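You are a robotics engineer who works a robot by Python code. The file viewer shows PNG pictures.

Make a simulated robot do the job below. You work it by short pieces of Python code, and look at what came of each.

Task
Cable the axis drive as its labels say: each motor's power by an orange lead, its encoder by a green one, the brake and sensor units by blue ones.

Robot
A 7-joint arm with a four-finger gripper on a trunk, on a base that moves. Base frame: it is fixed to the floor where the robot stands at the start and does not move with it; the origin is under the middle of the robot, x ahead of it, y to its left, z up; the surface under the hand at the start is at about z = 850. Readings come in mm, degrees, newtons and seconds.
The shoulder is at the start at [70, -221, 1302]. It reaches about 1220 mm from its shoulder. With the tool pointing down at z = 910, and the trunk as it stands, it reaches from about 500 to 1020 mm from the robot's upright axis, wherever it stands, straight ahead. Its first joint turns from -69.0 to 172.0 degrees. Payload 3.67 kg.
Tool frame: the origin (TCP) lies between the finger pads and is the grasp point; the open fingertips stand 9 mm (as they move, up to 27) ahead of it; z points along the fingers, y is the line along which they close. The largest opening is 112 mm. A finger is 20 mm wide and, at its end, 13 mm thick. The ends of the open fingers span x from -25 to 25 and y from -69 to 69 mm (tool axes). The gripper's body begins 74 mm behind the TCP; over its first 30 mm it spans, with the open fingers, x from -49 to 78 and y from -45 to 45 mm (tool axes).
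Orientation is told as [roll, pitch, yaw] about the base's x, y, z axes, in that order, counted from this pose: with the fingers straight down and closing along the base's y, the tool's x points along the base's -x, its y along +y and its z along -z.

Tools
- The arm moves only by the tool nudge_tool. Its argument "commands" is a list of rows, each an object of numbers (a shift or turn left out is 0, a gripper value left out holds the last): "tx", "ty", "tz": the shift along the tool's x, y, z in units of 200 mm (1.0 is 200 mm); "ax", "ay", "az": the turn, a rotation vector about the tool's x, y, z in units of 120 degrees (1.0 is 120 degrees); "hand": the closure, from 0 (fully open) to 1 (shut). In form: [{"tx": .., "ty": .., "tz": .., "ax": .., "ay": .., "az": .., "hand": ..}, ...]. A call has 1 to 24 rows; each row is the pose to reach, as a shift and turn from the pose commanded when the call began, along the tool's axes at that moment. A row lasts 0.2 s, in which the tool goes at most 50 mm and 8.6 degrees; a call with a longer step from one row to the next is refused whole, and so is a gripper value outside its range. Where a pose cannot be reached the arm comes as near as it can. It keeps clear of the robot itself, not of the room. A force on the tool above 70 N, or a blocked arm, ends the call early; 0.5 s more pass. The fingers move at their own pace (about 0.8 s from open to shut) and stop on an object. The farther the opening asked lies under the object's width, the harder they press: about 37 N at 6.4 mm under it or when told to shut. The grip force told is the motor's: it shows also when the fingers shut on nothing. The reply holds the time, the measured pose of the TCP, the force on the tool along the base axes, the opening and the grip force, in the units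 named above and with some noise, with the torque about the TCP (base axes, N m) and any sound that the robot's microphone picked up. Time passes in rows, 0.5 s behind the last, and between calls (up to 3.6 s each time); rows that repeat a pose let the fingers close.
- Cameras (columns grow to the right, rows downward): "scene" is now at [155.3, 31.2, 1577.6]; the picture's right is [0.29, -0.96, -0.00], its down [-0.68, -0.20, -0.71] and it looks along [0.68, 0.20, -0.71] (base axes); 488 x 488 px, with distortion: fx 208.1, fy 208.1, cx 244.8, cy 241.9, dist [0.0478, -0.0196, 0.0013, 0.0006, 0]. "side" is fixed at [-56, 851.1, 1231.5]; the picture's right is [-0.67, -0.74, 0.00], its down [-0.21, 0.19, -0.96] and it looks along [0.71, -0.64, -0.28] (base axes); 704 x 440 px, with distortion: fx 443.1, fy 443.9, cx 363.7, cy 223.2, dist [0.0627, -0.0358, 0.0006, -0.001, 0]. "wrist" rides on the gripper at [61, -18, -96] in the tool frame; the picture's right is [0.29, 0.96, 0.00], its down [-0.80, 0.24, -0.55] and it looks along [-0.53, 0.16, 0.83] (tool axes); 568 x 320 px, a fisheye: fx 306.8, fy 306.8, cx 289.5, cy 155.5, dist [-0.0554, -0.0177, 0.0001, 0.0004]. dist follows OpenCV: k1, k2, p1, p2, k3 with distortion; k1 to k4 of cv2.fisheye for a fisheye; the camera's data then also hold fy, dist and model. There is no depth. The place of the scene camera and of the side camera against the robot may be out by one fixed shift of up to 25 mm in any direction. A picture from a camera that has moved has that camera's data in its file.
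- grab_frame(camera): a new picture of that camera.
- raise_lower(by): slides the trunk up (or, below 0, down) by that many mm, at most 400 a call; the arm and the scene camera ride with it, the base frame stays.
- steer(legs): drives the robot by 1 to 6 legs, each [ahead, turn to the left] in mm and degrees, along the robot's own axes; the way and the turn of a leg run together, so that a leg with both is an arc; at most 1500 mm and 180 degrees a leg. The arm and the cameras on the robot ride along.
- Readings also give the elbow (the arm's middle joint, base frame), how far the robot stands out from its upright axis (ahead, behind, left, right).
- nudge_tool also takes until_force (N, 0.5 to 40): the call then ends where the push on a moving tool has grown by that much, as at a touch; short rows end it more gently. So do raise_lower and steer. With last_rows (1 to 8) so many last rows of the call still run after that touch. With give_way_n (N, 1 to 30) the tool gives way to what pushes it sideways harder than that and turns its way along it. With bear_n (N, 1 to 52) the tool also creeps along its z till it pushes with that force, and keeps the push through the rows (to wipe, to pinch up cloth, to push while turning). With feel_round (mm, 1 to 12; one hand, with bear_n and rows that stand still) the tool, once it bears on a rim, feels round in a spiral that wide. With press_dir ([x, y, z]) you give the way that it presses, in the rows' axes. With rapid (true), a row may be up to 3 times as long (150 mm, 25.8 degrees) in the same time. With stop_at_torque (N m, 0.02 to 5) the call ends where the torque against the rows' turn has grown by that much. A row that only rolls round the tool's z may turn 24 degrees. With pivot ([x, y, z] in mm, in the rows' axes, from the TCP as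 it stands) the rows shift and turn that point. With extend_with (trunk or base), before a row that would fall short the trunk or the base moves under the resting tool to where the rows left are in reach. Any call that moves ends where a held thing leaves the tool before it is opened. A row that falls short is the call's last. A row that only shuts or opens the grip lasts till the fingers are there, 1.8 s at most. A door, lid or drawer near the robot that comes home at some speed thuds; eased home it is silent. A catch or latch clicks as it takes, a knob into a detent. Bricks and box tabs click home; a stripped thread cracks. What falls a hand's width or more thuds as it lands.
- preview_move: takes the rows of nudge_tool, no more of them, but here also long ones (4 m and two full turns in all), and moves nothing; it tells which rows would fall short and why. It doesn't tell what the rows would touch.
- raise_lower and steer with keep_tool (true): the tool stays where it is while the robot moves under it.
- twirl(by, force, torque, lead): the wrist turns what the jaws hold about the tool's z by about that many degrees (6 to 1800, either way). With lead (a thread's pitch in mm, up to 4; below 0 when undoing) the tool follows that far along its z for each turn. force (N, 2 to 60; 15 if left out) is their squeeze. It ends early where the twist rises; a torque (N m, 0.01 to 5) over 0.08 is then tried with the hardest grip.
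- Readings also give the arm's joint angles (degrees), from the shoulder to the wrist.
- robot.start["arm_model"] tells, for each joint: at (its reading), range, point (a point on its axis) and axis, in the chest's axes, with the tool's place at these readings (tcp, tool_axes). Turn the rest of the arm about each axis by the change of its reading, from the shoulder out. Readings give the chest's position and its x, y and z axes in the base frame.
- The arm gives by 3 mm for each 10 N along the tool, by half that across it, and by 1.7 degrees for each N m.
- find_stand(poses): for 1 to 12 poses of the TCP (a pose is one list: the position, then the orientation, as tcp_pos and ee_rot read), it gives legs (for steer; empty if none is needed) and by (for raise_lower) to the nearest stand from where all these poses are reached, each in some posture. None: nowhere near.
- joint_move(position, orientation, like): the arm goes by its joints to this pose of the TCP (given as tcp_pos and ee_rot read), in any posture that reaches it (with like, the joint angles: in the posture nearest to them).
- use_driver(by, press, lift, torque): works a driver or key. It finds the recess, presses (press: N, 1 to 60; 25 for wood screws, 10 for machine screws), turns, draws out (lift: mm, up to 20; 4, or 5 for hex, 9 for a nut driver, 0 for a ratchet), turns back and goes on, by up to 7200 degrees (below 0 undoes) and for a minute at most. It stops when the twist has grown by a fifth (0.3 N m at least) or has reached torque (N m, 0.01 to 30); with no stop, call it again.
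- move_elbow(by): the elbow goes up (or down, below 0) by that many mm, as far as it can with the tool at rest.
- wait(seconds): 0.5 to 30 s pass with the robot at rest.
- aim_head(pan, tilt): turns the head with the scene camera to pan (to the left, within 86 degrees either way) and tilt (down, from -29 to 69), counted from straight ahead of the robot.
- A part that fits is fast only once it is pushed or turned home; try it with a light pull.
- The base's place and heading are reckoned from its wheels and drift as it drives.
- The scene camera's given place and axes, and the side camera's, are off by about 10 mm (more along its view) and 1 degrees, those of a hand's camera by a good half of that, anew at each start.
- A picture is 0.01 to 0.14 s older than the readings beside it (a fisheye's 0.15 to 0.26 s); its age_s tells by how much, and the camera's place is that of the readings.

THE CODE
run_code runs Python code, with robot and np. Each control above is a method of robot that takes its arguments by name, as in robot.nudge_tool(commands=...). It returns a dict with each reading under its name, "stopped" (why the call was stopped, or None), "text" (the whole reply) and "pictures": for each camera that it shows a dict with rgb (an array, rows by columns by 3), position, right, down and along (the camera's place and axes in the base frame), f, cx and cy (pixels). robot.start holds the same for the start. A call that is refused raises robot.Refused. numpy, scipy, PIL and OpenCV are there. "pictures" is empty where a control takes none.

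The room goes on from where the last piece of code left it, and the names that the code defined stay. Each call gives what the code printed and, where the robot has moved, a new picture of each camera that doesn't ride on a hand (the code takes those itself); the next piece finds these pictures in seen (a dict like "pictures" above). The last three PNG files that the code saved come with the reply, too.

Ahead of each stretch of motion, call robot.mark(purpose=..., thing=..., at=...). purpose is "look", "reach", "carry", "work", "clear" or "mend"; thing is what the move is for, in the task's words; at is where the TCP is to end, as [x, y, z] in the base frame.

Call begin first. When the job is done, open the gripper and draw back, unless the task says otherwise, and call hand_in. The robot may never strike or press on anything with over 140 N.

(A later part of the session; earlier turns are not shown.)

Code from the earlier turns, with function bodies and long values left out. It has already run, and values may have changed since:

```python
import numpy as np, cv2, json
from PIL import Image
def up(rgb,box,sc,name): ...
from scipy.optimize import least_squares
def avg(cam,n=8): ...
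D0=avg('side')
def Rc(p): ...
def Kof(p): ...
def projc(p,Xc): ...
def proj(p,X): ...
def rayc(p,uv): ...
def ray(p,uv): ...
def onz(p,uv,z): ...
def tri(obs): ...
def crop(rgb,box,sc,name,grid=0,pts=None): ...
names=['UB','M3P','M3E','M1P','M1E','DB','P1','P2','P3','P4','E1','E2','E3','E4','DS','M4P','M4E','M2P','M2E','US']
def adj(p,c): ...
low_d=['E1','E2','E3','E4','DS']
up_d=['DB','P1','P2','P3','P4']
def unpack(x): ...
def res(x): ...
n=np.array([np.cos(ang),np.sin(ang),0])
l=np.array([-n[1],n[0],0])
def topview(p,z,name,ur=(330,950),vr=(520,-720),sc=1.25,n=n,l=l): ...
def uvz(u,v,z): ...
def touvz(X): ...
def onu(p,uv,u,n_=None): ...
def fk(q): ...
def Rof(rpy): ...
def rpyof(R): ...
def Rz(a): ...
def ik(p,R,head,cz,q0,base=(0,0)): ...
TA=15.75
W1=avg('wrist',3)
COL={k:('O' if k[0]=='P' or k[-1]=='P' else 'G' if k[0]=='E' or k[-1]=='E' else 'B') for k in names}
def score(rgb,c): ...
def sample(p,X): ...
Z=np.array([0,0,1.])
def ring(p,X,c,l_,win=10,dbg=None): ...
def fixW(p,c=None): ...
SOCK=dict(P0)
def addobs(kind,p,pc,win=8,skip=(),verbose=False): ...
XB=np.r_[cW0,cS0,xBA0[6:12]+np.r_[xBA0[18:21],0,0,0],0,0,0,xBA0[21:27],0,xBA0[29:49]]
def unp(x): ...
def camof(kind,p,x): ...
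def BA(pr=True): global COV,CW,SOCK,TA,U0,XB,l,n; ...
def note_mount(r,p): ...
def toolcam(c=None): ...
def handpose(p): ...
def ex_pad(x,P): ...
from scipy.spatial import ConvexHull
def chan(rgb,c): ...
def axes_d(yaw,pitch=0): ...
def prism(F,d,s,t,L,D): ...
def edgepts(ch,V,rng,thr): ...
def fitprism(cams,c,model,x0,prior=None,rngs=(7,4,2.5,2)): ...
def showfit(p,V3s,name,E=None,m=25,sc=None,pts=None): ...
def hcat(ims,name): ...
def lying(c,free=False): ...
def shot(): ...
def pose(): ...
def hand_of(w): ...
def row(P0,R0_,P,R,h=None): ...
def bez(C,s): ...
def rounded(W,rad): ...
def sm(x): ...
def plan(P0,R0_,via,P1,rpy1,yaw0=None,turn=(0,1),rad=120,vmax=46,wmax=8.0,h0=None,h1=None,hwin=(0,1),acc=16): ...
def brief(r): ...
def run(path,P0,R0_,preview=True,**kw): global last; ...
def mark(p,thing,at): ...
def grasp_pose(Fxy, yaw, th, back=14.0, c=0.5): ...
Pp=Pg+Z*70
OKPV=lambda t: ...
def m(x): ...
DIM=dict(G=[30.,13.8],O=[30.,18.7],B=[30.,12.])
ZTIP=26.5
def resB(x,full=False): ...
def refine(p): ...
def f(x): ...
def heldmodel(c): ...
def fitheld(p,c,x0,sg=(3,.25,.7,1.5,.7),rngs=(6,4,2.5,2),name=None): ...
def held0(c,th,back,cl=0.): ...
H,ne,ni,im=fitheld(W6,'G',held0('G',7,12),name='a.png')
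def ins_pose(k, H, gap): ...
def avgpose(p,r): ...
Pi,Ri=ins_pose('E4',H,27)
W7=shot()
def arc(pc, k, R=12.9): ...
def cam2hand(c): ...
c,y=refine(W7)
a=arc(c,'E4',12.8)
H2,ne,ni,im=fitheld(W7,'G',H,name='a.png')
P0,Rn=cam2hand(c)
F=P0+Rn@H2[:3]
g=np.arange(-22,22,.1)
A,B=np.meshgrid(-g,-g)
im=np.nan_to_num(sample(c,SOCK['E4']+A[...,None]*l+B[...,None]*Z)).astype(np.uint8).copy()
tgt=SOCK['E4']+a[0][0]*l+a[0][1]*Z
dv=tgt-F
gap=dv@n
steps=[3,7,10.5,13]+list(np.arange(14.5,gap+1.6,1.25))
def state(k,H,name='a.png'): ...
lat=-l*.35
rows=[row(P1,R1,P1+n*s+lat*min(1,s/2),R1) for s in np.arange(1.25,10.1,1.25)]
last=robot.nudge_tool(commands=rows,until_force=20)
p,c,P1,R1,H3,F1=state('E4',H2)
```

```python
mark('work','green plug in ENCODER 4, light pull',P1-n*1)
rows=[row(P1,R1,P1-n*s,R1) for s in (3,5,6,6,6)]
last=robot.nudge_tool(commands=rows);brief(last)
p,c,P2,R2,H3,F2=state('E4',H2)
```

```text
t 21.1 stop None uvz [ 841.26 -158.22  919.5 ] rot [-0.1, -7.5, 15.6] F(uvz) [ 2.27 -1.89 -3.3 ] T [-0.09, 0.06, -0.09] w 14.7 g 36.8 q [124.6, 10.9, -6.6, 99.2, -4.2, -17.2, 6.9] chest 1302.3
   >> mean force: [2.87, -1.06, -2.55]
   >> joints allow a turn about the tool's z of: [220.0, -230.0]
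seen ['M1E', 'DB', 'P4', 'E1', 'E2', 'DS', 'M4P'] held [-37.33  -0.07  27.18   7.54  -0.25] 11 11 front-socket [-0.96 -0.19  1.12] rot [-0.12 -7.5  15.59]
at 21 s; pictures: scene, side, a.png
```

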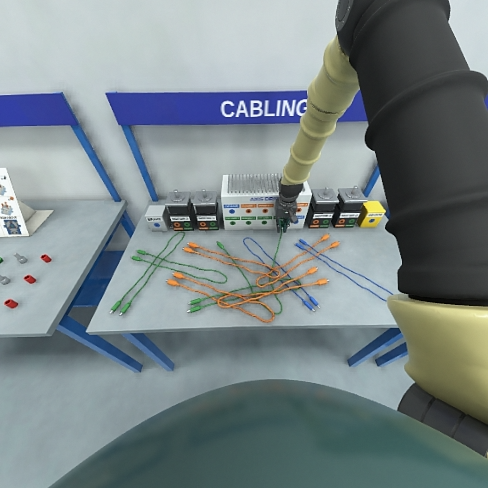

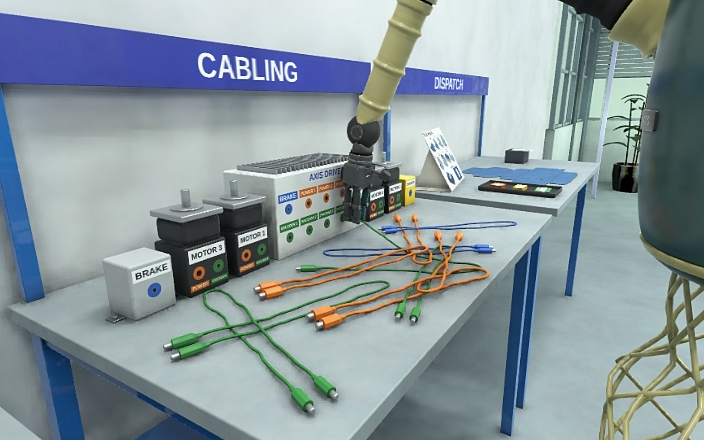

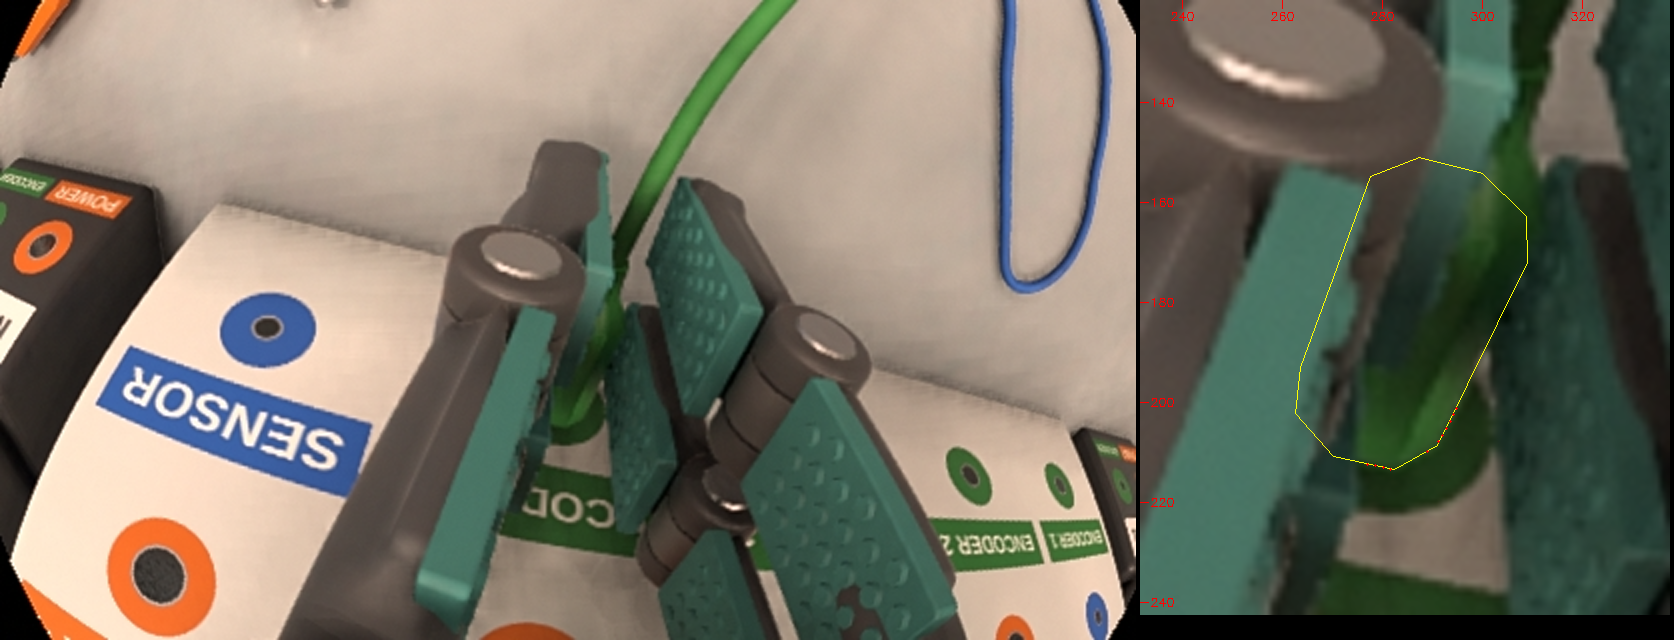

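```python
Dc=adj(D0,XB[12:18]);W1c=refine(W1)[0]
for a_,b_ in [((265.5,200),(301.2,177.2)),((232.5,208.7),(354.8,203.2)),((222.5,212.2),(368.5,210.2))]:
    X,e=tri([(Dc,a_),(W1c,b_)]);print('plate',touvz(X),e,U0)
DIM['O']=[30.5,18.8];ZT=850.4
def guess(p,uvf,uvr,c,fit=True):
    a,b=onz(p,[uvf,uvr],ZT+DIM[c][1]/2);x=np.array([a[0],a[1],np.degrees(np.arctan2(*(a-b)[[1,0]]))])
    if fit:
        x,i=fitprism([p],c,lying(c),x,rngs=(3,2,2));print('guess',touvz([x[0],x[1],0])[0,:2],x[2]-TA,i['n'],i['inl'])
    return x
O1a=guess(W1c,(384,121),(376,105),'O');O1b=guess(W1c,(402,116),(394,101),'O')
WCUR=14.7
def reach(x,c,th,back,thing,release=True,look=70,via=None,yaw0=None,wl=52,turn=None,rad=100,top=None):
    global LP,Pp
    P0,Rn=avgpose(shot(),last);Pg,Rg=grasp_pose(x[:2],x[2],th,back=back,c=0);Pp=Pg+Z*look;w0=last['width']
    if release:
        # let go, rise off the plug and draw back from the face
        wo=w0+11;Pc=P0+Z*24-n*5
        mark('clear',release if isinstance(release,str) else thing,Pc)
        pre=[(P0,Rn,hand_of(wo)),(P0,Rn,hand_of(wo)),(P0+Z*8-n*1,Rn,hand_of(wo)),(Pc,Rn,hand_of(wo))]
        r=run(pre,P0,Rn,preview=False)
        if r['stopped']: return
        P0=Pc;w0=wo
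        v0=[P0+Z*22-n*45]
    else: v0=[]
    via=v0+(list(via) if via is not None else [Pp+Z*(top or 25)])
    path=plan(P0,Rn,via,Pp,[0,-th,x[2]],yaw0=yaw0,turn=turn or (.12 if release else 0,.92),rad=rad,h0=hand_of(w0),h1=hand_of(wl),hwin=(.2,.7))
    mark('reach',thing,Pp);run(path,P0,Rn)
def look(x,c,name='a.png',rngs=(9,5,3,2),sock=True):
    global LP,LC
    p=shot();LP=p;LC=camfix(p,sock)
    x2,i=fitprism([LC],c,lying(c),x,rngs=rngs);print('plug',touvz([x2[0],x2[1],0])[0,:2],round(x2[2]-TA,1),'moved',x2-x,i['n'],i['inl'])
    return x2,i
def camfix(p,sock=True):
    pc=fixW(p);L=[]
    for kk in (names if sock else []):
        if kk in DONE: continue
        d=ring(pc,SOCK[kk],COL[kk],l,win=5)
        if d and d['n']>=50 and 12.2<d['r']<13.8 and np.linalg.norm(d['off'])<4: L.append((kk,d['uv'],.2+.25*p['f']/np.linalg.norm(SOCK[kk]-pc['position'])))
    P,R=avgpose(p,last);tc=toolcam();c=dict(p);c['position']=P+R@tc['position'];c['right'],c['down'],c['along']=(R@Rc(tc)).T
    if L:
        X=np.array([SOCK[a] for a,_,_ in L]);U=np.array([u for _,u,_ in L]);sg=np.array([s for _,_,s in L])[:,None]
        o=least_squares(lambda y:np.r_[((proj(adj(c,y),X)-U)/sg).ravel(),y[:3]/.6,y[3:]/.08],np.zeros(6),loss='soft_l1');c=adj(c,o.x)
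        print('sockets',[a for a,_,_ in L],'corr',o.x)
    return c
DONE={'E4':'G3a'}
def footprint(x,c,th,back,w,side,i=None,name='a.png'):
    Pg,Rg=grasp_pose(x[:2],x[2],th,back=back,c=0);Pg=Pg+Rg[:,1]*side
    im=crop(LC['rgb'],(0,0,568,320),3,None,20)
    for sx in(-1,1):
        for sy in(-1,1):
            X=np.array([Pg+Rg@[sx*a,sy*(w/2+b),ZTIP] for a,b in((5,0),(25,0),(25,13),(5,13))])
            cv2.polylines(im,[np.round((proj(LC,X)+.5)*3).astype(np.int32)],True,(255,0,255),1)
    V=proj(LC,lying(c)(x));cv2.polylines(im,[np.round((V[ConvexHull(V).vertices]+.5)*3).astype(np.int32)],True,(255,255,0),1)
    Image.fromarray(im).save(name)
reach(O1b,'O',9,8.5,'orange power lead, first plug',release='green plug in ENCODER 4')
O1b,i=look(O1b,'O');footprint(O1b,'O',9,8.5,26,1.0)
```

```text
plate [[ 884.55  133.58 1001.11]] [array([0.1, 0.1]), array([0. , 0.2])] 883.1575306345793
plate [[ 883.99  227.55 1000.43]] [array([0.3, 0.2]), array([0. , 0.5])] 883.1575306345793
plate [[883.36 254.92 999.85]] [array([-0.2, -0.2]), array([-0. , -0.4])] 883.1575306345793
guess [791.14 255.27] 65.50009586068688 32 32
guess [763.84 274.23] 66.86838888213563 31 31
t 23.2 stop None uvz [ 834.63 -159.27  944.2 ] rot [-0.1, -7.4, 15.7] F(uvz) [-0.4   0.42  0.2 ] T [0.02, 0.01, -0.03] w 25.4 g 0.0 q [127.2, 10.8, -7.0, 100.9, -4.3, -18.1, 6.7] chest 1302.3
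   >> joints allow a turn about the tool's z of: [220.0, -230.0]
t 27.0 stop None uvz [745.25 240.61 951.8 ] rot [0.4, -9.2, 82.9] F(uvz) [0.27 0.23 0.1 ] T [0.01, -0.02, 0.01] w 52.0 g 0.1 q [122.8, -4.7, 20.4, 93.6, -21.1, -24.5, -18.6] chest 1301.5
   >> joints allow a turn about the tool's z of: [110.0, -190.0]
sockets ['M3E', 'M1P'] corr [-0.44  0.22 -0.09  0.01  0.02  0.02]
plug [762.55 271.43] 68.6 moved [-0.48 -3.04  1.72] 98 80
at 27 s; pictures: scene, side, a.png
```

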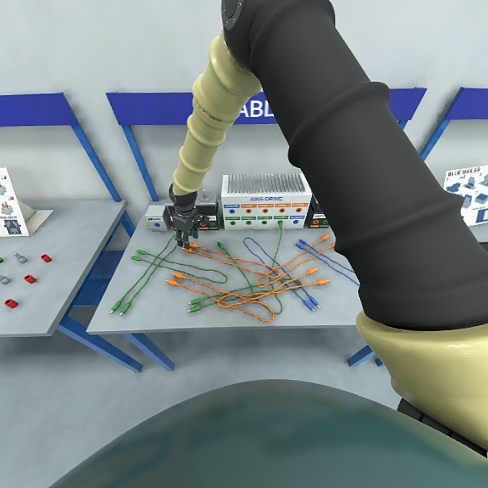

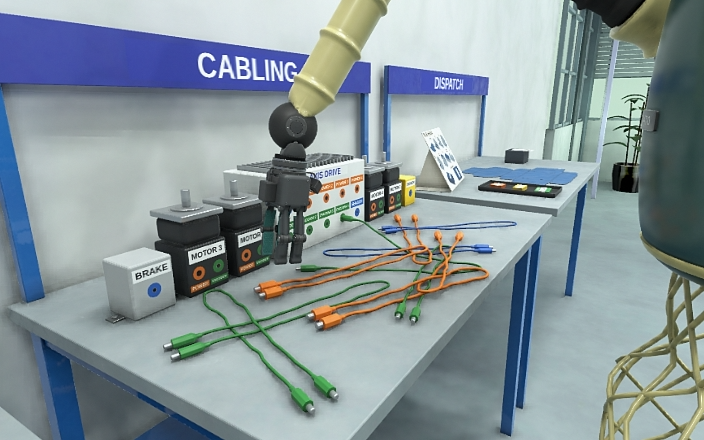

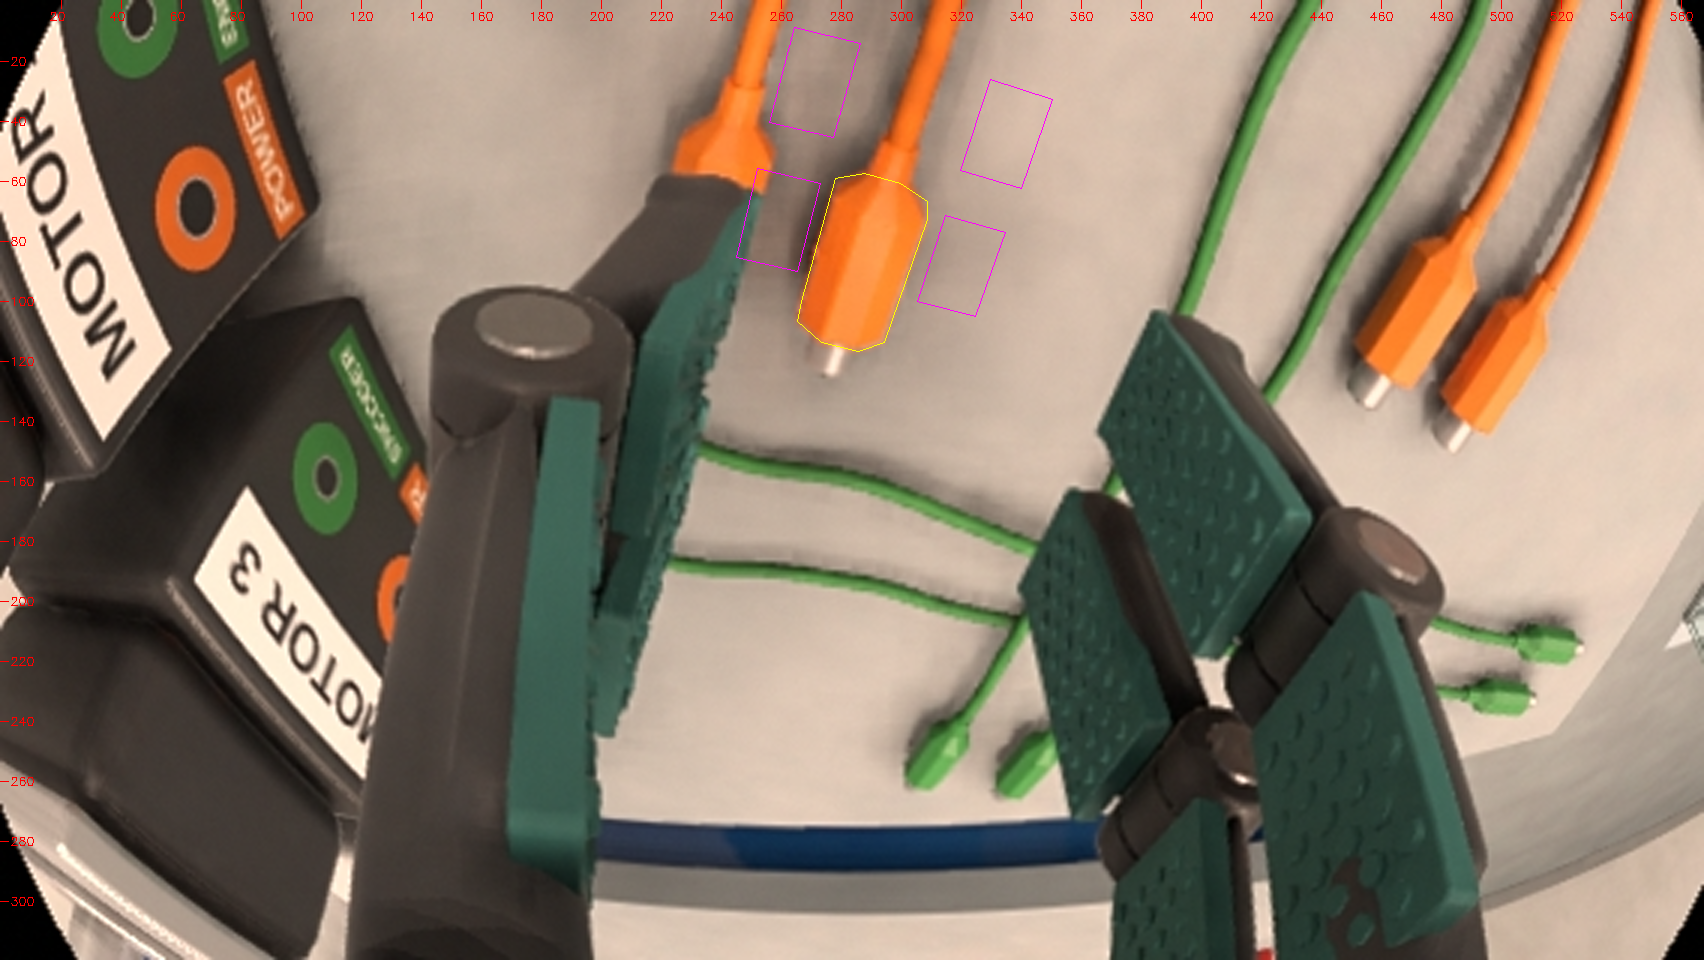

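```python
x,i=fitprism([LC],'O',lying('O',True),[*O1b,30,18.3],rngs=(3,2,2));print(x,i['n'],i['inl'])
im1=showfit(LC,[lying('O',True)(x)],None,i['E'][0],m=40)
d,s,t=axes_d(x[2])
print('neighbour lateral',(np.r_[O1a[:2],0]-np.r_[x[:2],0])@s,'axial',(np.r_[O1a[:2],0]-np.r_[x[:2],0])@d)
for uv in [(257.3,53),(224.5,52),(251,28)]:
    X=onz(LC,uv,ZT+9.2)[0];print(uv,(X-np.r_[x[:2],0])@s,(X-np.r_[x[:2],0])@d)
O2a=guess(LC,(460,124),(481,88),'O');O2b=guess(LC,(488,138),(506,105),'O')
xx,i=fitprism([LC],'O',lying('O',True),[*O2a,30,18.3],rngs=(3,2,2));print(xx,i['n'],i['inl'])
hcat([im1,showfit(LC,[lying('O',True)(xx)],None,i['E'][0],m=40)],'a.png')
```

```text
[660.88 467.98  83.54  30.45  18.18] 93 87
neighbour lateral -32.467616770529126 axial -4.636220375943996
(257.3, 53) -22.364245022902963 -32.84320869899439
(224.5, 52) -41.40806358021497 -28.671668533660196
(251, 28) -29.480787268417888 -47.325560716123164
guess [633.09 288.63] 67.39508735019052 79 73
guess [601.28 304.64] 69.62385434201401 70 64
[531.33 449.25  83.07  31.68  18.51] 81 72
at 27 s; pictures: a.png
```

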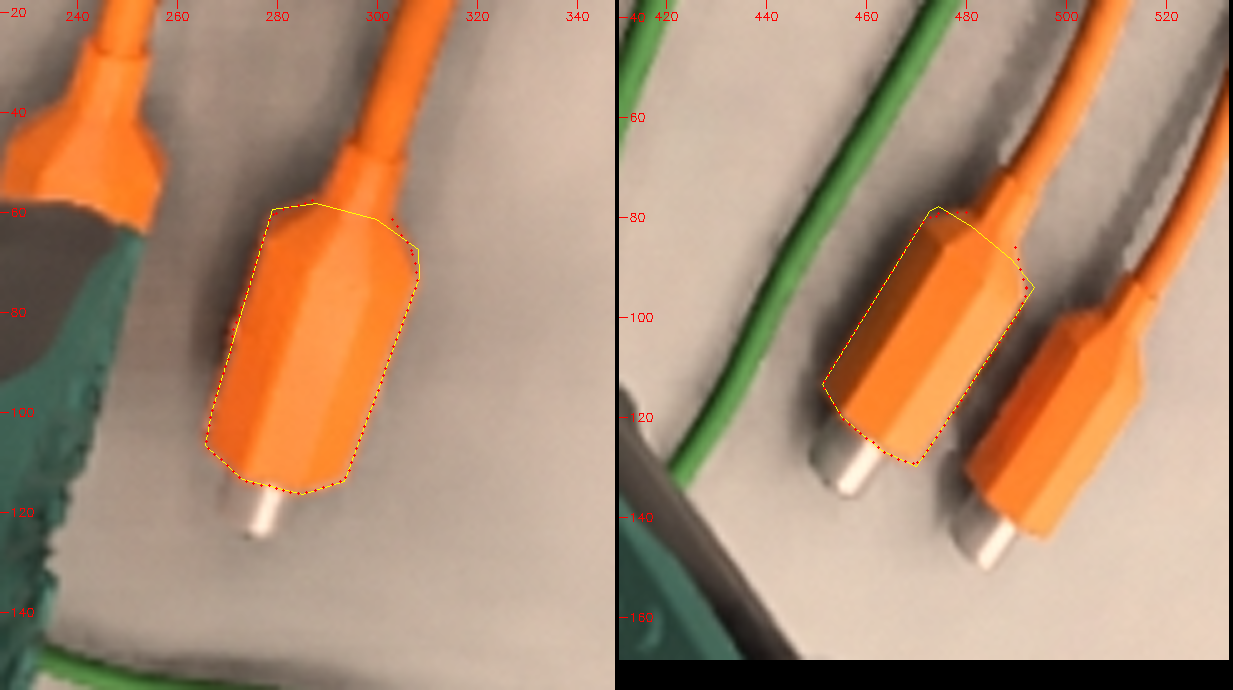

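```python
DIM['O']=[30.4,18.2];O1b=x[:3]
def descend(x,c,th,back,w,side,thing,cl=-.7,guard=9):
    P0,Rn=cam2hand(LC);Pg,Rg=grasp_pose(x[:2],x[2],th,back=back,c=cl);Pg=Pg+Rg[:,1]*side
    h=P0[2]-Pg[2];zs=[z for z in np.arange(h-5,7,-5.)]+[5,2.5,1,0];path=[];e0=rpyof(Rn);e1=np.array([0,-th,x[2]]);e0[2]+=360*np.round((e1[2]-e0[2])/360)
    for z in zs:
        f=sm((h-z)/(h-26));P=P0+(Pg-P0)*f;P[2]=Pg[2]+z;path.append((P,Rof(e0+(e1-e0)*f),hand_of(last['width']+(w-last['width'])*min(1,(h-z)/(h-36)))))
    mark('reach',thing,Pg);r=run(path,P0,Rn,until_force=guard);print('z err',r['tcp_pos'][2]-Pg[2]);return r
def close(c,th,back,name='a.png'):
    global last,H,WG
    last=robot.nudge_tool(commands=[dict(hand=1.0)]);brief(last)
    WG=shot();h0=held0(c,th,back);H,ne,ni,im=fitheld(WG,c,h0);print('held',H,'expected',np.array(h0),ne,ni)
    hcat([crop(WG['rgb'],(0,0,568,320),2,None),im],name)
r=descend(O1b,'O',9,8.5,24,2.3,'orange power lead, first plug')
Wb=shot();crop(Wb['rgb'],(0,0,568,320),2,'b.png')
if not r['stopped']: close('O',9,8.5)
```

```text
t 30.5 stop None uvz [747.64 236.2  881.8 ] rot [-0.1, -9.1, 83.6] F(uvz) [-0.65  0.29  2.5 ] T [-0.05, 0.09, 0.02] w 24.2 g 0.0 q [116.7, -6.5, 18.0, 90.9, -22.0, -20.6, -18.9] chest 1301.6
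   >> joints allow a turn about the tool's z of: [140.0, -190.0]
z err 2.015397348223132
t 31.3 stop None uvz [747.96 236.21 881.5 ] rot [0.0, -9.0, 83.6] F(uvz) [-0.63 -0.76  2.9 ] T [0.01, 0.02, -0.01] w 18.3 g 37.2 q [116.6, -6.4, 18.1, 90.8, -22.0, -20.7, -18.9] chest 1301.5
   >> mean force: [-0.12, 0.04, 3.1]
   >> joints allow a turn about the tool's z of: [140.0, -190.0]
held [-35.22  -0.22  26.99   9.08   0.  ] expected [-33.6    0.    26.57   9.     0.  ] 44 44
at 31 s; pictures: scene, side, b.png, a.png
```

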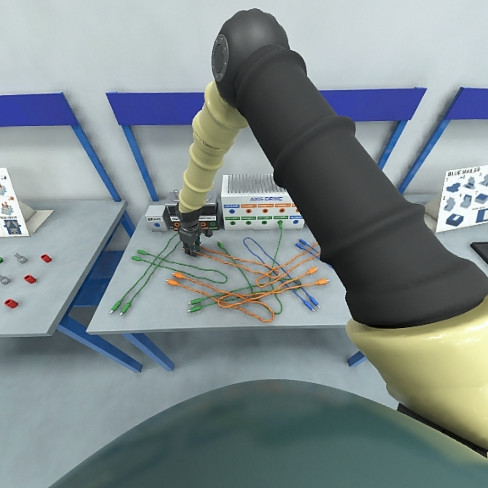

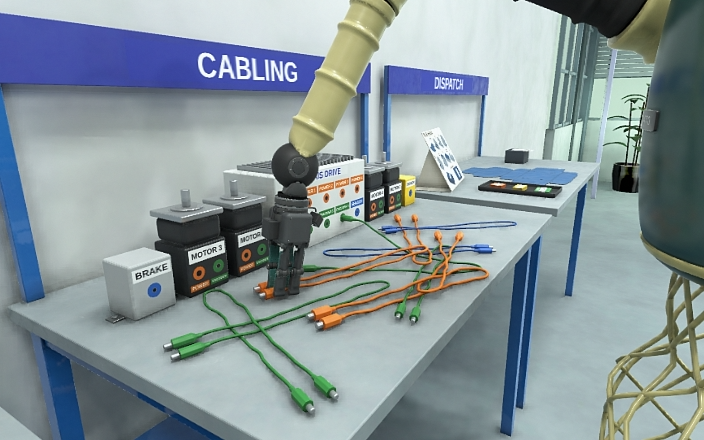

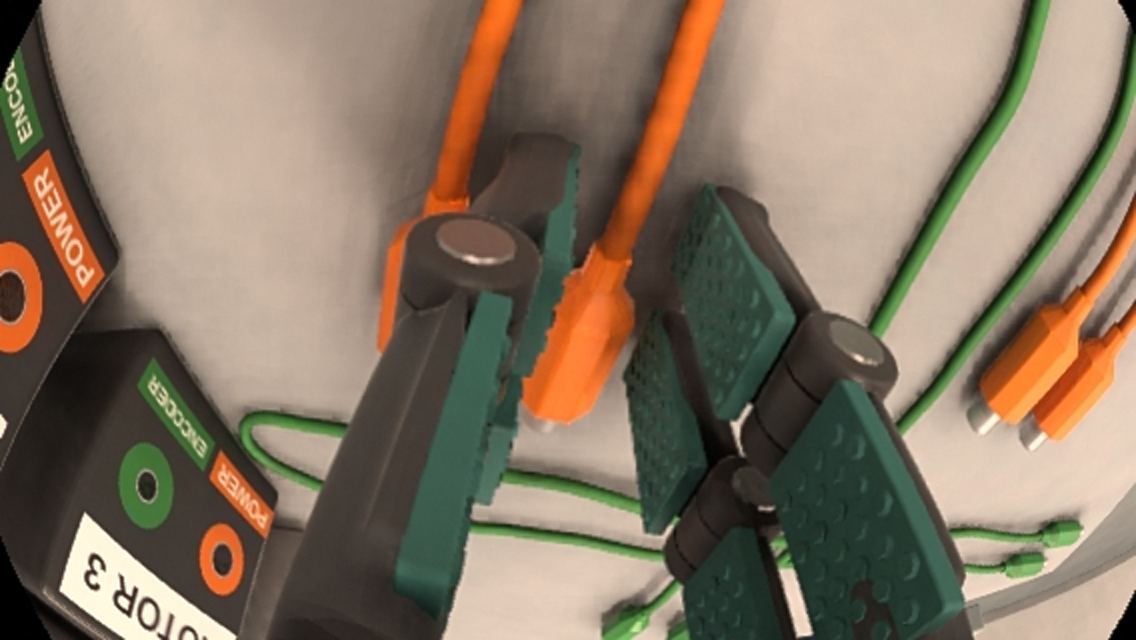

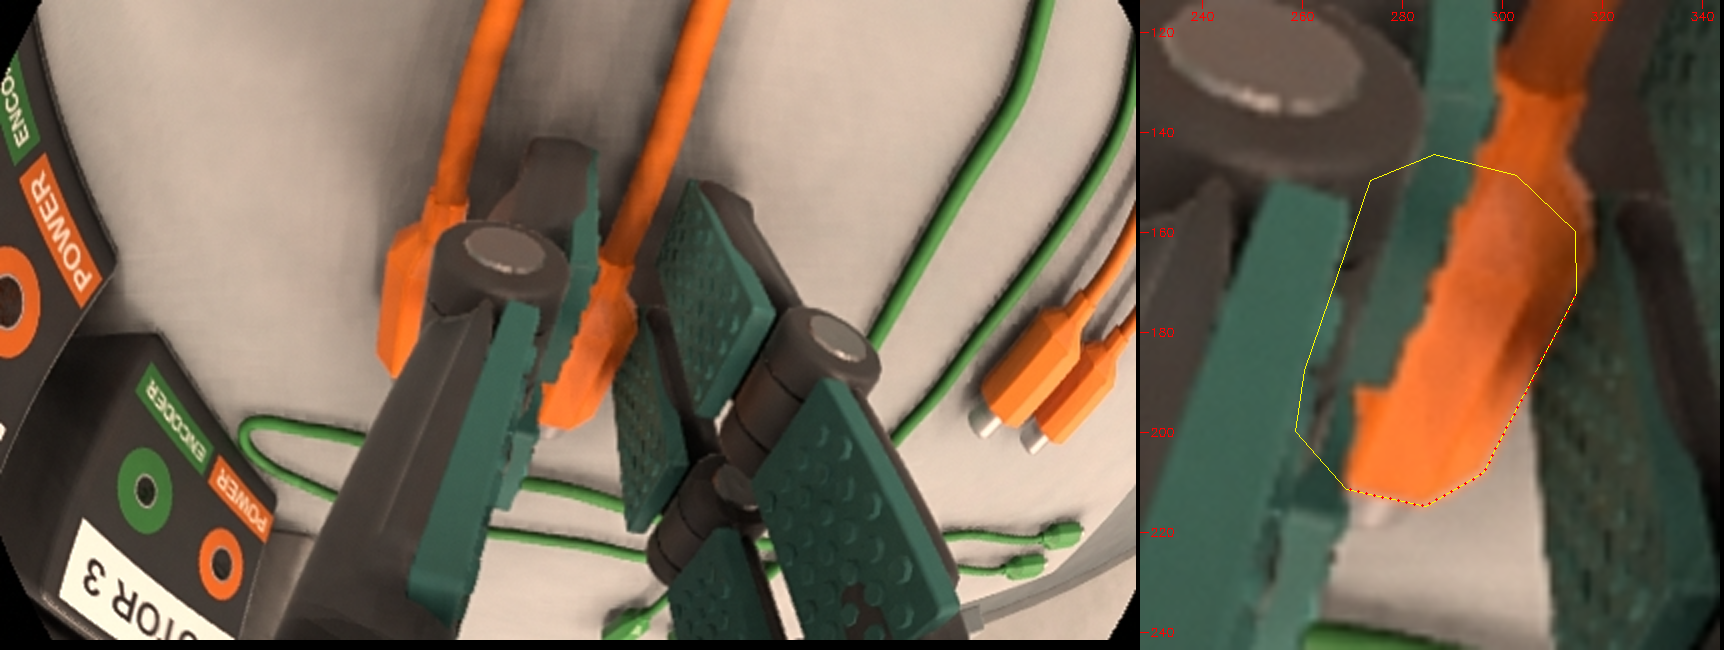

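```python
ZTIP=27.4;ZT=850.0
h0=held0('O',9,8.5);H,ne,ni,im=fitheld(WG,'O',h0);print(H,h0)
def carry(k,thing,via=None,lift=55,yaw0=None,turn=(.12,.85),rad=60,vmax=40,gap=24,app=(30,10)):
    global Pi
    P0,Rn=avgpose(WG,last);Pi,Ri=ins_pose(k,H,gap)
    V=[P0+Z*lift]+(list(via) if via is not None else [])+[Pi-n*app[0]+Z*app[1]]
    e=rpyof(Ri)
    path=plan(P0,Rn,V,Pi,e,yaw0=yaw0,turn=turn,rad=rad,vmax=vmax,acc=12)
    mark('carry',thing,Pi);return run(path,P0,Rn)
def aim(k,name='a.png',ba=True):
    global AP,AR,AD,H,WA
    WA=p=shot()
    if ba:
        addobs('W',p,fixW(p),win=5,skip=list(DONE)+[k]);BA(False)
    c=camfix(p);a=arc(c,k,12.8 if k in low_d+up_d+['UB','US'] else 13.15)
    off=a[0] if a and a[1]>=22 and np.linalg.norm(a[0])<2.5 else np.zeros(2)
    H2,ne,ni,im=fitheld(p,COL[k],H,sg=(2,.25,.5,1.5,.7));print('held',H2,'change',H2-H,ne,ni,'arc',a[:3] if a else None);H=H2
    AP,AR=cam2hand(c);F=AP+AR@H[:3];AD=SOCK[k]+off[0]*l+off[1]*Z-F
    print('to go (u,v,z)',touvz(AD)[0],'rot',rpyof(AR),'want',[0,-H[3],TA-H[4]])
    hcat([crop(p['rgb'],(0,0,568,320),2,None,0,proj(c,np.array([SOCK[k]]))),im],name)
carry('M3P','orange power lead to MOTOR 3 POWER',turn=(.15,.9))
aim('M3P')
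```

```text
[-35.74  -0.08  27.54   9.14  -0.06] [np.float64(-33.59531893899498), 0, np.float64(27.46714441255249), 9, 0]
t 34.4 stop None uvz [818.99 323.77 913.  ] rot [-0.3, -9.3, 15.7] F(uvz) [-0.04  0.22 -0.5 ] T [-0.02, 0.0, 0.0] w 18.8 g 36.8 q [114.0, -18.6, 12.4, 71.6, -17.3, -35.0, 51.0] chest 1301.8
   >> joints allow a turn about the tool's z of: [130.0, -250.0]
sockets ['M1P', 'M1E'] corr [-0.38 -0.24 -0.48  0.    0.03 -0.02]
held [-35.75  -0.02  27.46   8.72   0.21] change [-0.01  0.06 -0.08 -0.43  0.27] 30 25 arc (array([-0.19, -0.06]), 59, 60)
to go (u,v,z) [25.8  -0.86  2.9 ] rot [-0.31 -9.27 15.68] want [0, np.float64(-8.715995083813956), np.float64(15.354236897317165)]
at 34 s; pictures: scene, side, a.png
```

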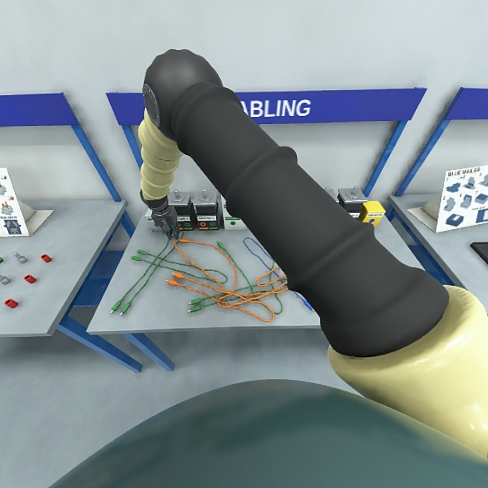

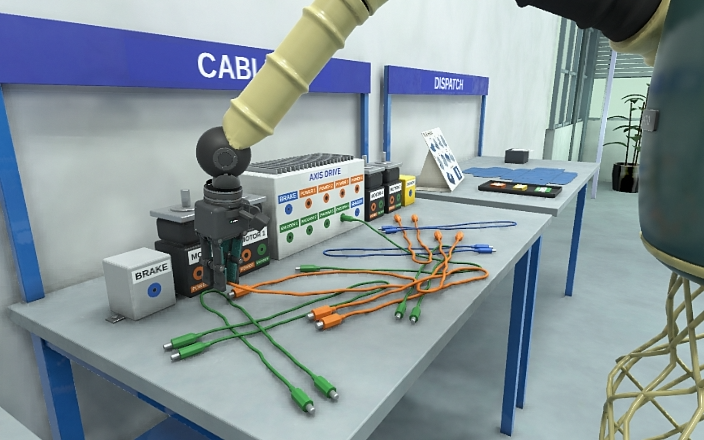

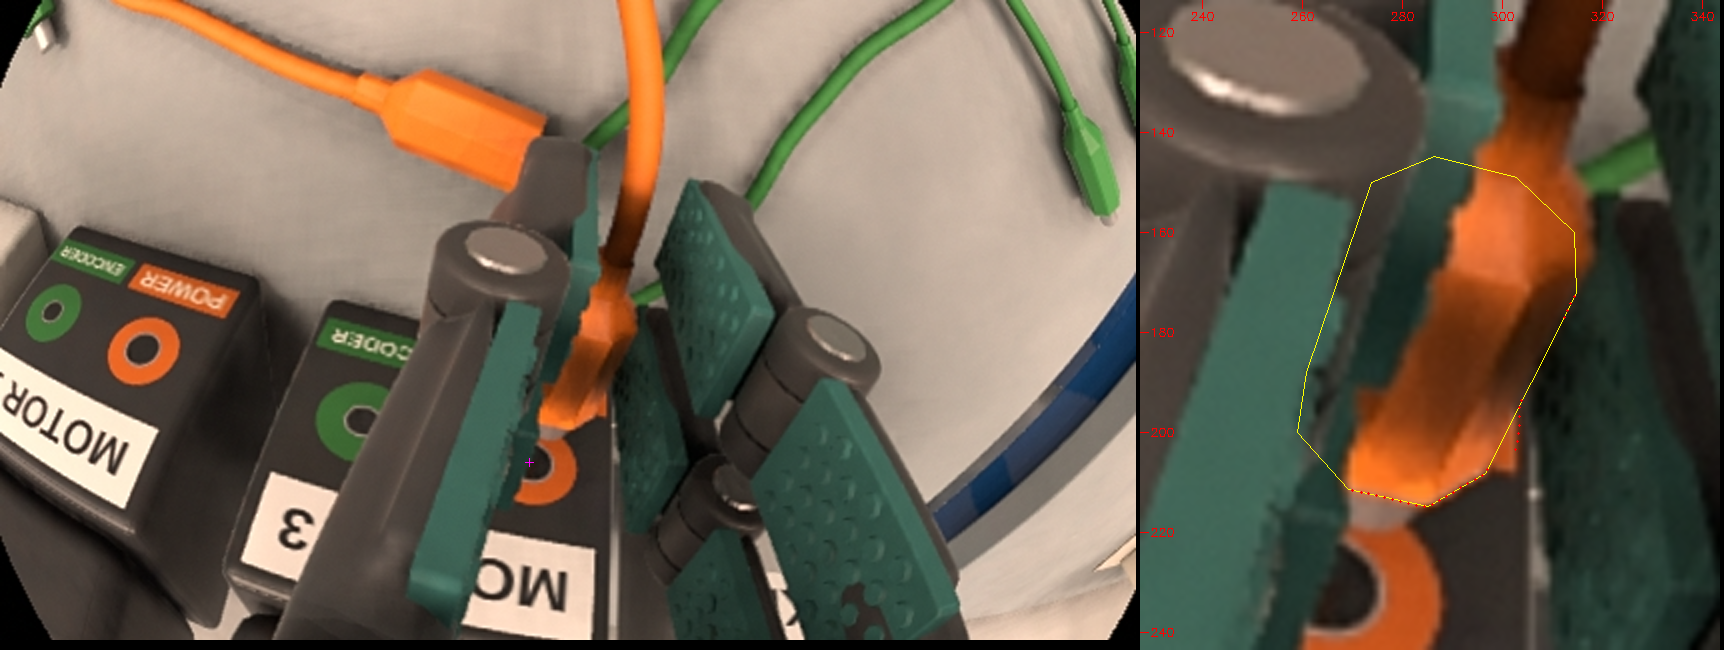

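```python
def insert(k,thing,over=5.0,guard=19):
    global last,IP
    gap=AD@n;lat=AD-n*gap
    st=[3.,7.]+list(np.arange(10.,gap+over-1,1.8))+[gap+over]
    rows=[row(AP,AR,AP+n*s+lat*min(1,s/7),AR) for s in st]
    mark('work',thing,AP+AD)
    last=robot.nudge_tool(commands=rows,until_force=guard);brief(last)
    p,c,P,R,H2,F=state(k,H);IP=(P,R,F);return 'snap' in last['text'] or 'click' in last['text']
def pull(k,thing):
    global last
    P,R,F=IP;f=max(0,-(np.array(last['contact_force'])@n));s=.37*f+1.5
    mark('work',thing+', light pull',P-n*1)
    last=robot.nudge_tool(commands=[row(P,R,P-n*a,R) for a in (s*.5,s,s,s)]);brief(last)
    p,c,P2,R2,H2,F2=state(k,H)
    return P2,F2
if insert('M3P','orange plug into MOTOR 3 POWER'): pull('M3P','orange plug in MOTOR 3 POWER')
```

```text
t 37.4 stop None uvz [843.82 324.18 917.9 ] rot [-0.3, -8.4, 15.8] F(uvz) [-15.75   0.86  -3.7 ] T [-0.09, 0.4, -0.02] w 18.8 g 36.9 q [111.5, -15.6, 14.9, 66.8, -21.3, -39.2, 50.9] chest 1300.5
   >> joints allow a turn about the tool's z of: [130.0, -240.0]
   >> heard: snap
seen ['M1P', 'M1E'] held [-35.77  -0.09  27.58   9.02   0.19] 26 22 front-socket [-0.71 -0.3   0.85] rot [-0.24 -8.44 15.82]
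t 38.3 stop None uvz [842.45 323.73 916.9 ] rot [0.1, -9.4, 16.0] F(uvz) [ 2.55  4.69 -2.2 ] T [0.12, 0.14, 0.25] w 18.8 g 36.4 q [112.1, -15.8, 14.6, 68.0, -21.5, -37.5, 51.3] chest 1300.6
   >> mean force: [-0.63, 5.34, -2.8]
   >> joints allow a turn about the tool's z of: [130.0, -240.0]
seen ['M1P', 'M1E'] held [-35.76  -0.07  27.55   9.     0.18] 29 26 front-socket [-0.53 -0.36  1.02] rot [ 0.12 -9.35 15.96]
at 38 s; pictures: scene, side, a.png
```

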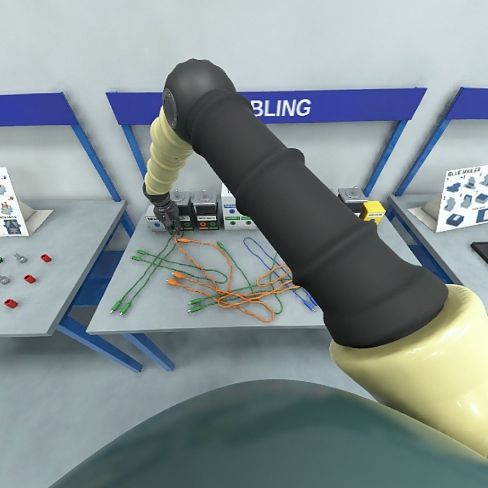

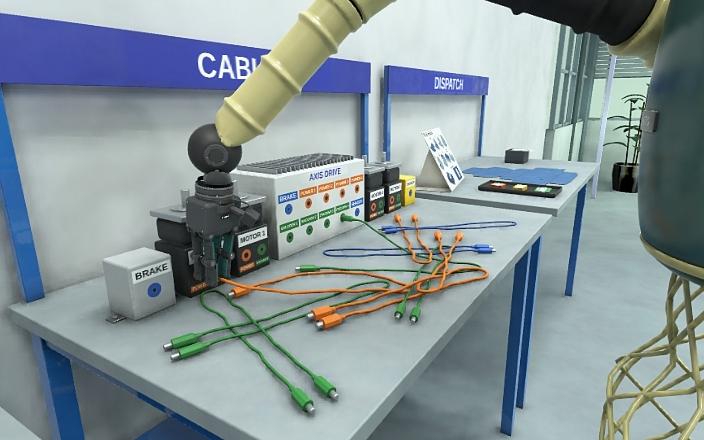

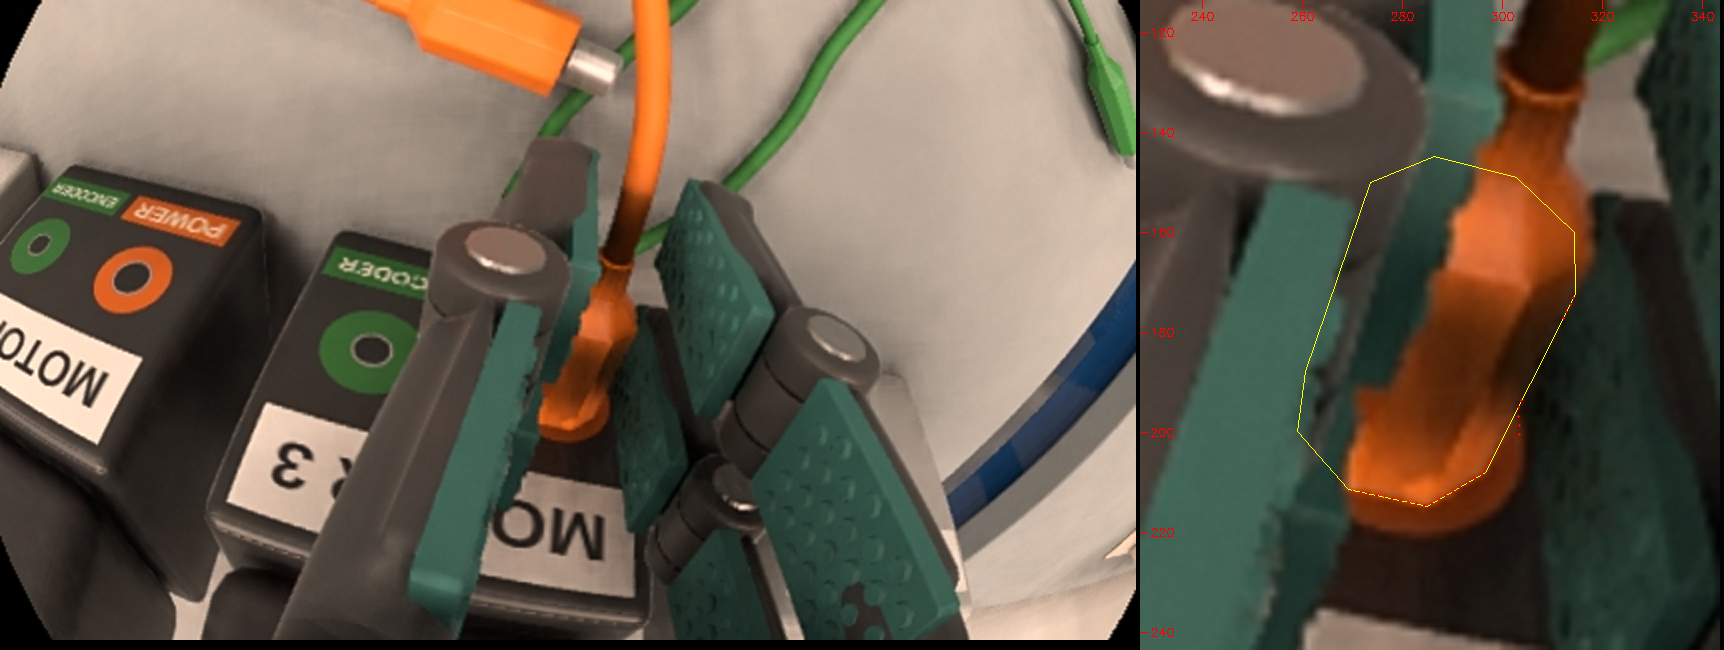

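```python
DONE['M3P']='O1b'
c=camfix(shot())
O1a=guess(c,(283,30),(215,8),'O',fit=False);print(touvz([*O1a[:2],0]),O1a[2]-TA)
O1a,i=fitprism([refine(WA)[0]],'O',lying('O'),O1a,rngs=(9,5,3,2));print(touvz([*O1a[:2],0]),O1a[2]-TA,i['n'],i['inl'])
showfit(refine(WA)[0],[lying('O')(O1a)],'a.png',i['E'][0],m=40)
crop(robot.grab_frame(camera='side')['pictures']['side']['rgb'],(150,200,530,425),4,'b.png',20)
```

```text
sockets ['M1P', 'M1E'] corr [ 0.1  -0.3   0.51 -0.02 -0.02 -0.01]
[[816.91 305.4    0.  ]] 85.21998159091937
[[814.94 303.55   0.  ]] 80.49078742515303 121 91
at 38 s; pictures: a.png, b.png
```

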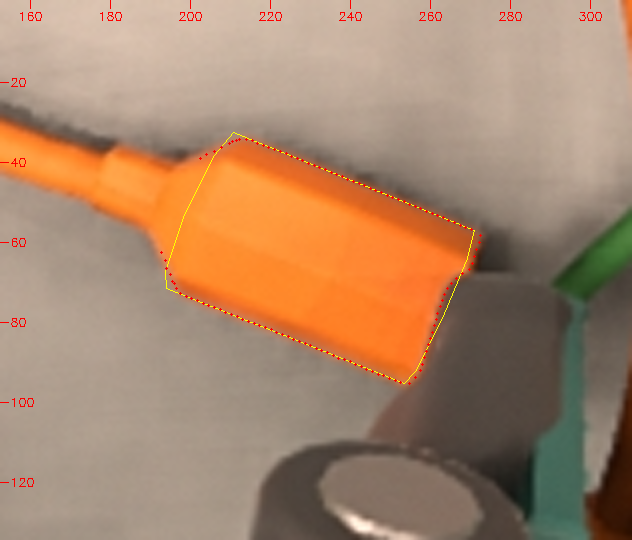

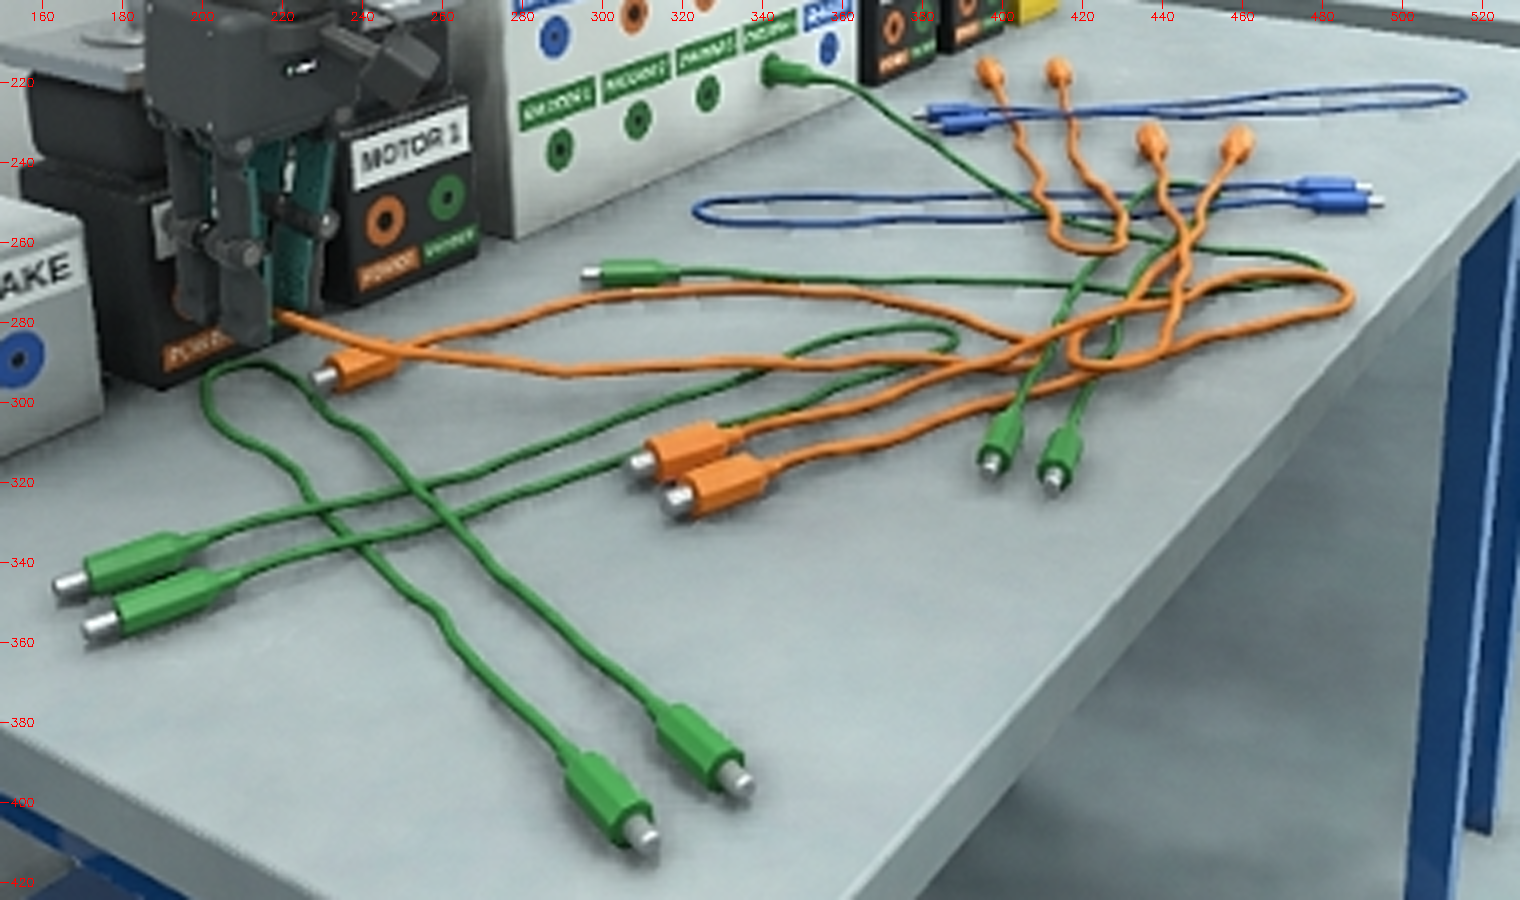

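```python
def release(thing):
    global CP
    P0,Rn=avgpose(shot(),last);w0=last['width'];wo=w0+11;Pc=P0+Z*26-n*6
    mark('clear',thing,Pc)
    pre=[(P0,Rn,hand_of(wo)),(P0+n*.5,Rn,hand_of(wo)),(P0+Z*3,Rn,hand_of(wo)),(P0+Z*13-n*2,Rn,hand_of(wo)),(Pc,Rn,hand_of(wo))]
    return run(pre,P0,Rn,preview=False)
def reach(x,c,th,back,thing,via=None,look=62,yaw0=None,wl=52,turn=(.12,.92),rad=100,top=25,out=(45,22)):
    global Pp
    P0,Rn=avgpose(shot(),last);Pg,Rg=grasp_pose(x[:2],x[2],th,back=back,c=0);Pp=Pg+Z*look;w0=last['width']
    V=([P0+Z*out[1]-n*out[0]] if out else [])+(list(via) if via is not None else [])+([Pp+Z*top] if top else [])
    path=plan(P0,Rn,V,Pp,[0,-th,x[2]],yaw0=yaw0,turn=turn,rad=rad,h0=hand_of(w0),h1=hand_of(wl),hwin=(.25,.75))
    mark('reach',thing,Pp);return run(path,P0,Rn)
release('orange plug in MOTOR 3 POWER')
reach(O1a,'O',5,5,'orange power lead, second plug',top=None,out=(30,18),turn=(.2,1))
O1a,i=look(O1a,'O');footprint(O1a,'O',5,5,28,0)
```

```text
t 40.8 stop None uvz [836.57 324.23 943.3 ] rot [-0.3, -9.3, 15.6] F(uvz) [0.05 0.92 0.3 ] T [0.01, -0.02, 0.02] w 29.4 g 0.1 q [114.9, -16.1, 15.1, 69.9, -20.7, -38.5, 51.6] chest 1301.3
   >> joints allow a turn about the tool's z of: [130.0, -240.0]
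t 43.9 stop None uvz [810.08 270.88 940.1 ] rot [-0.1, -5.2, 96.1] F(uvz) [-0.14  0.25 -0.6 ] T [0.04, -0.03, -0.01] w 52.1 g 0.1 q [111.3, 3.0, 34.2, 77.9, -44.0, -43.2, -20.3] chest 1301.0
   >> joints allow a turn about the tool's z of: [200.0, -160.0]
plug [816.35 304.4 ] 83.5 moved [1.13 1.2  2.99] 99 93
at 44 s; pictures: scene, side, a.png
```

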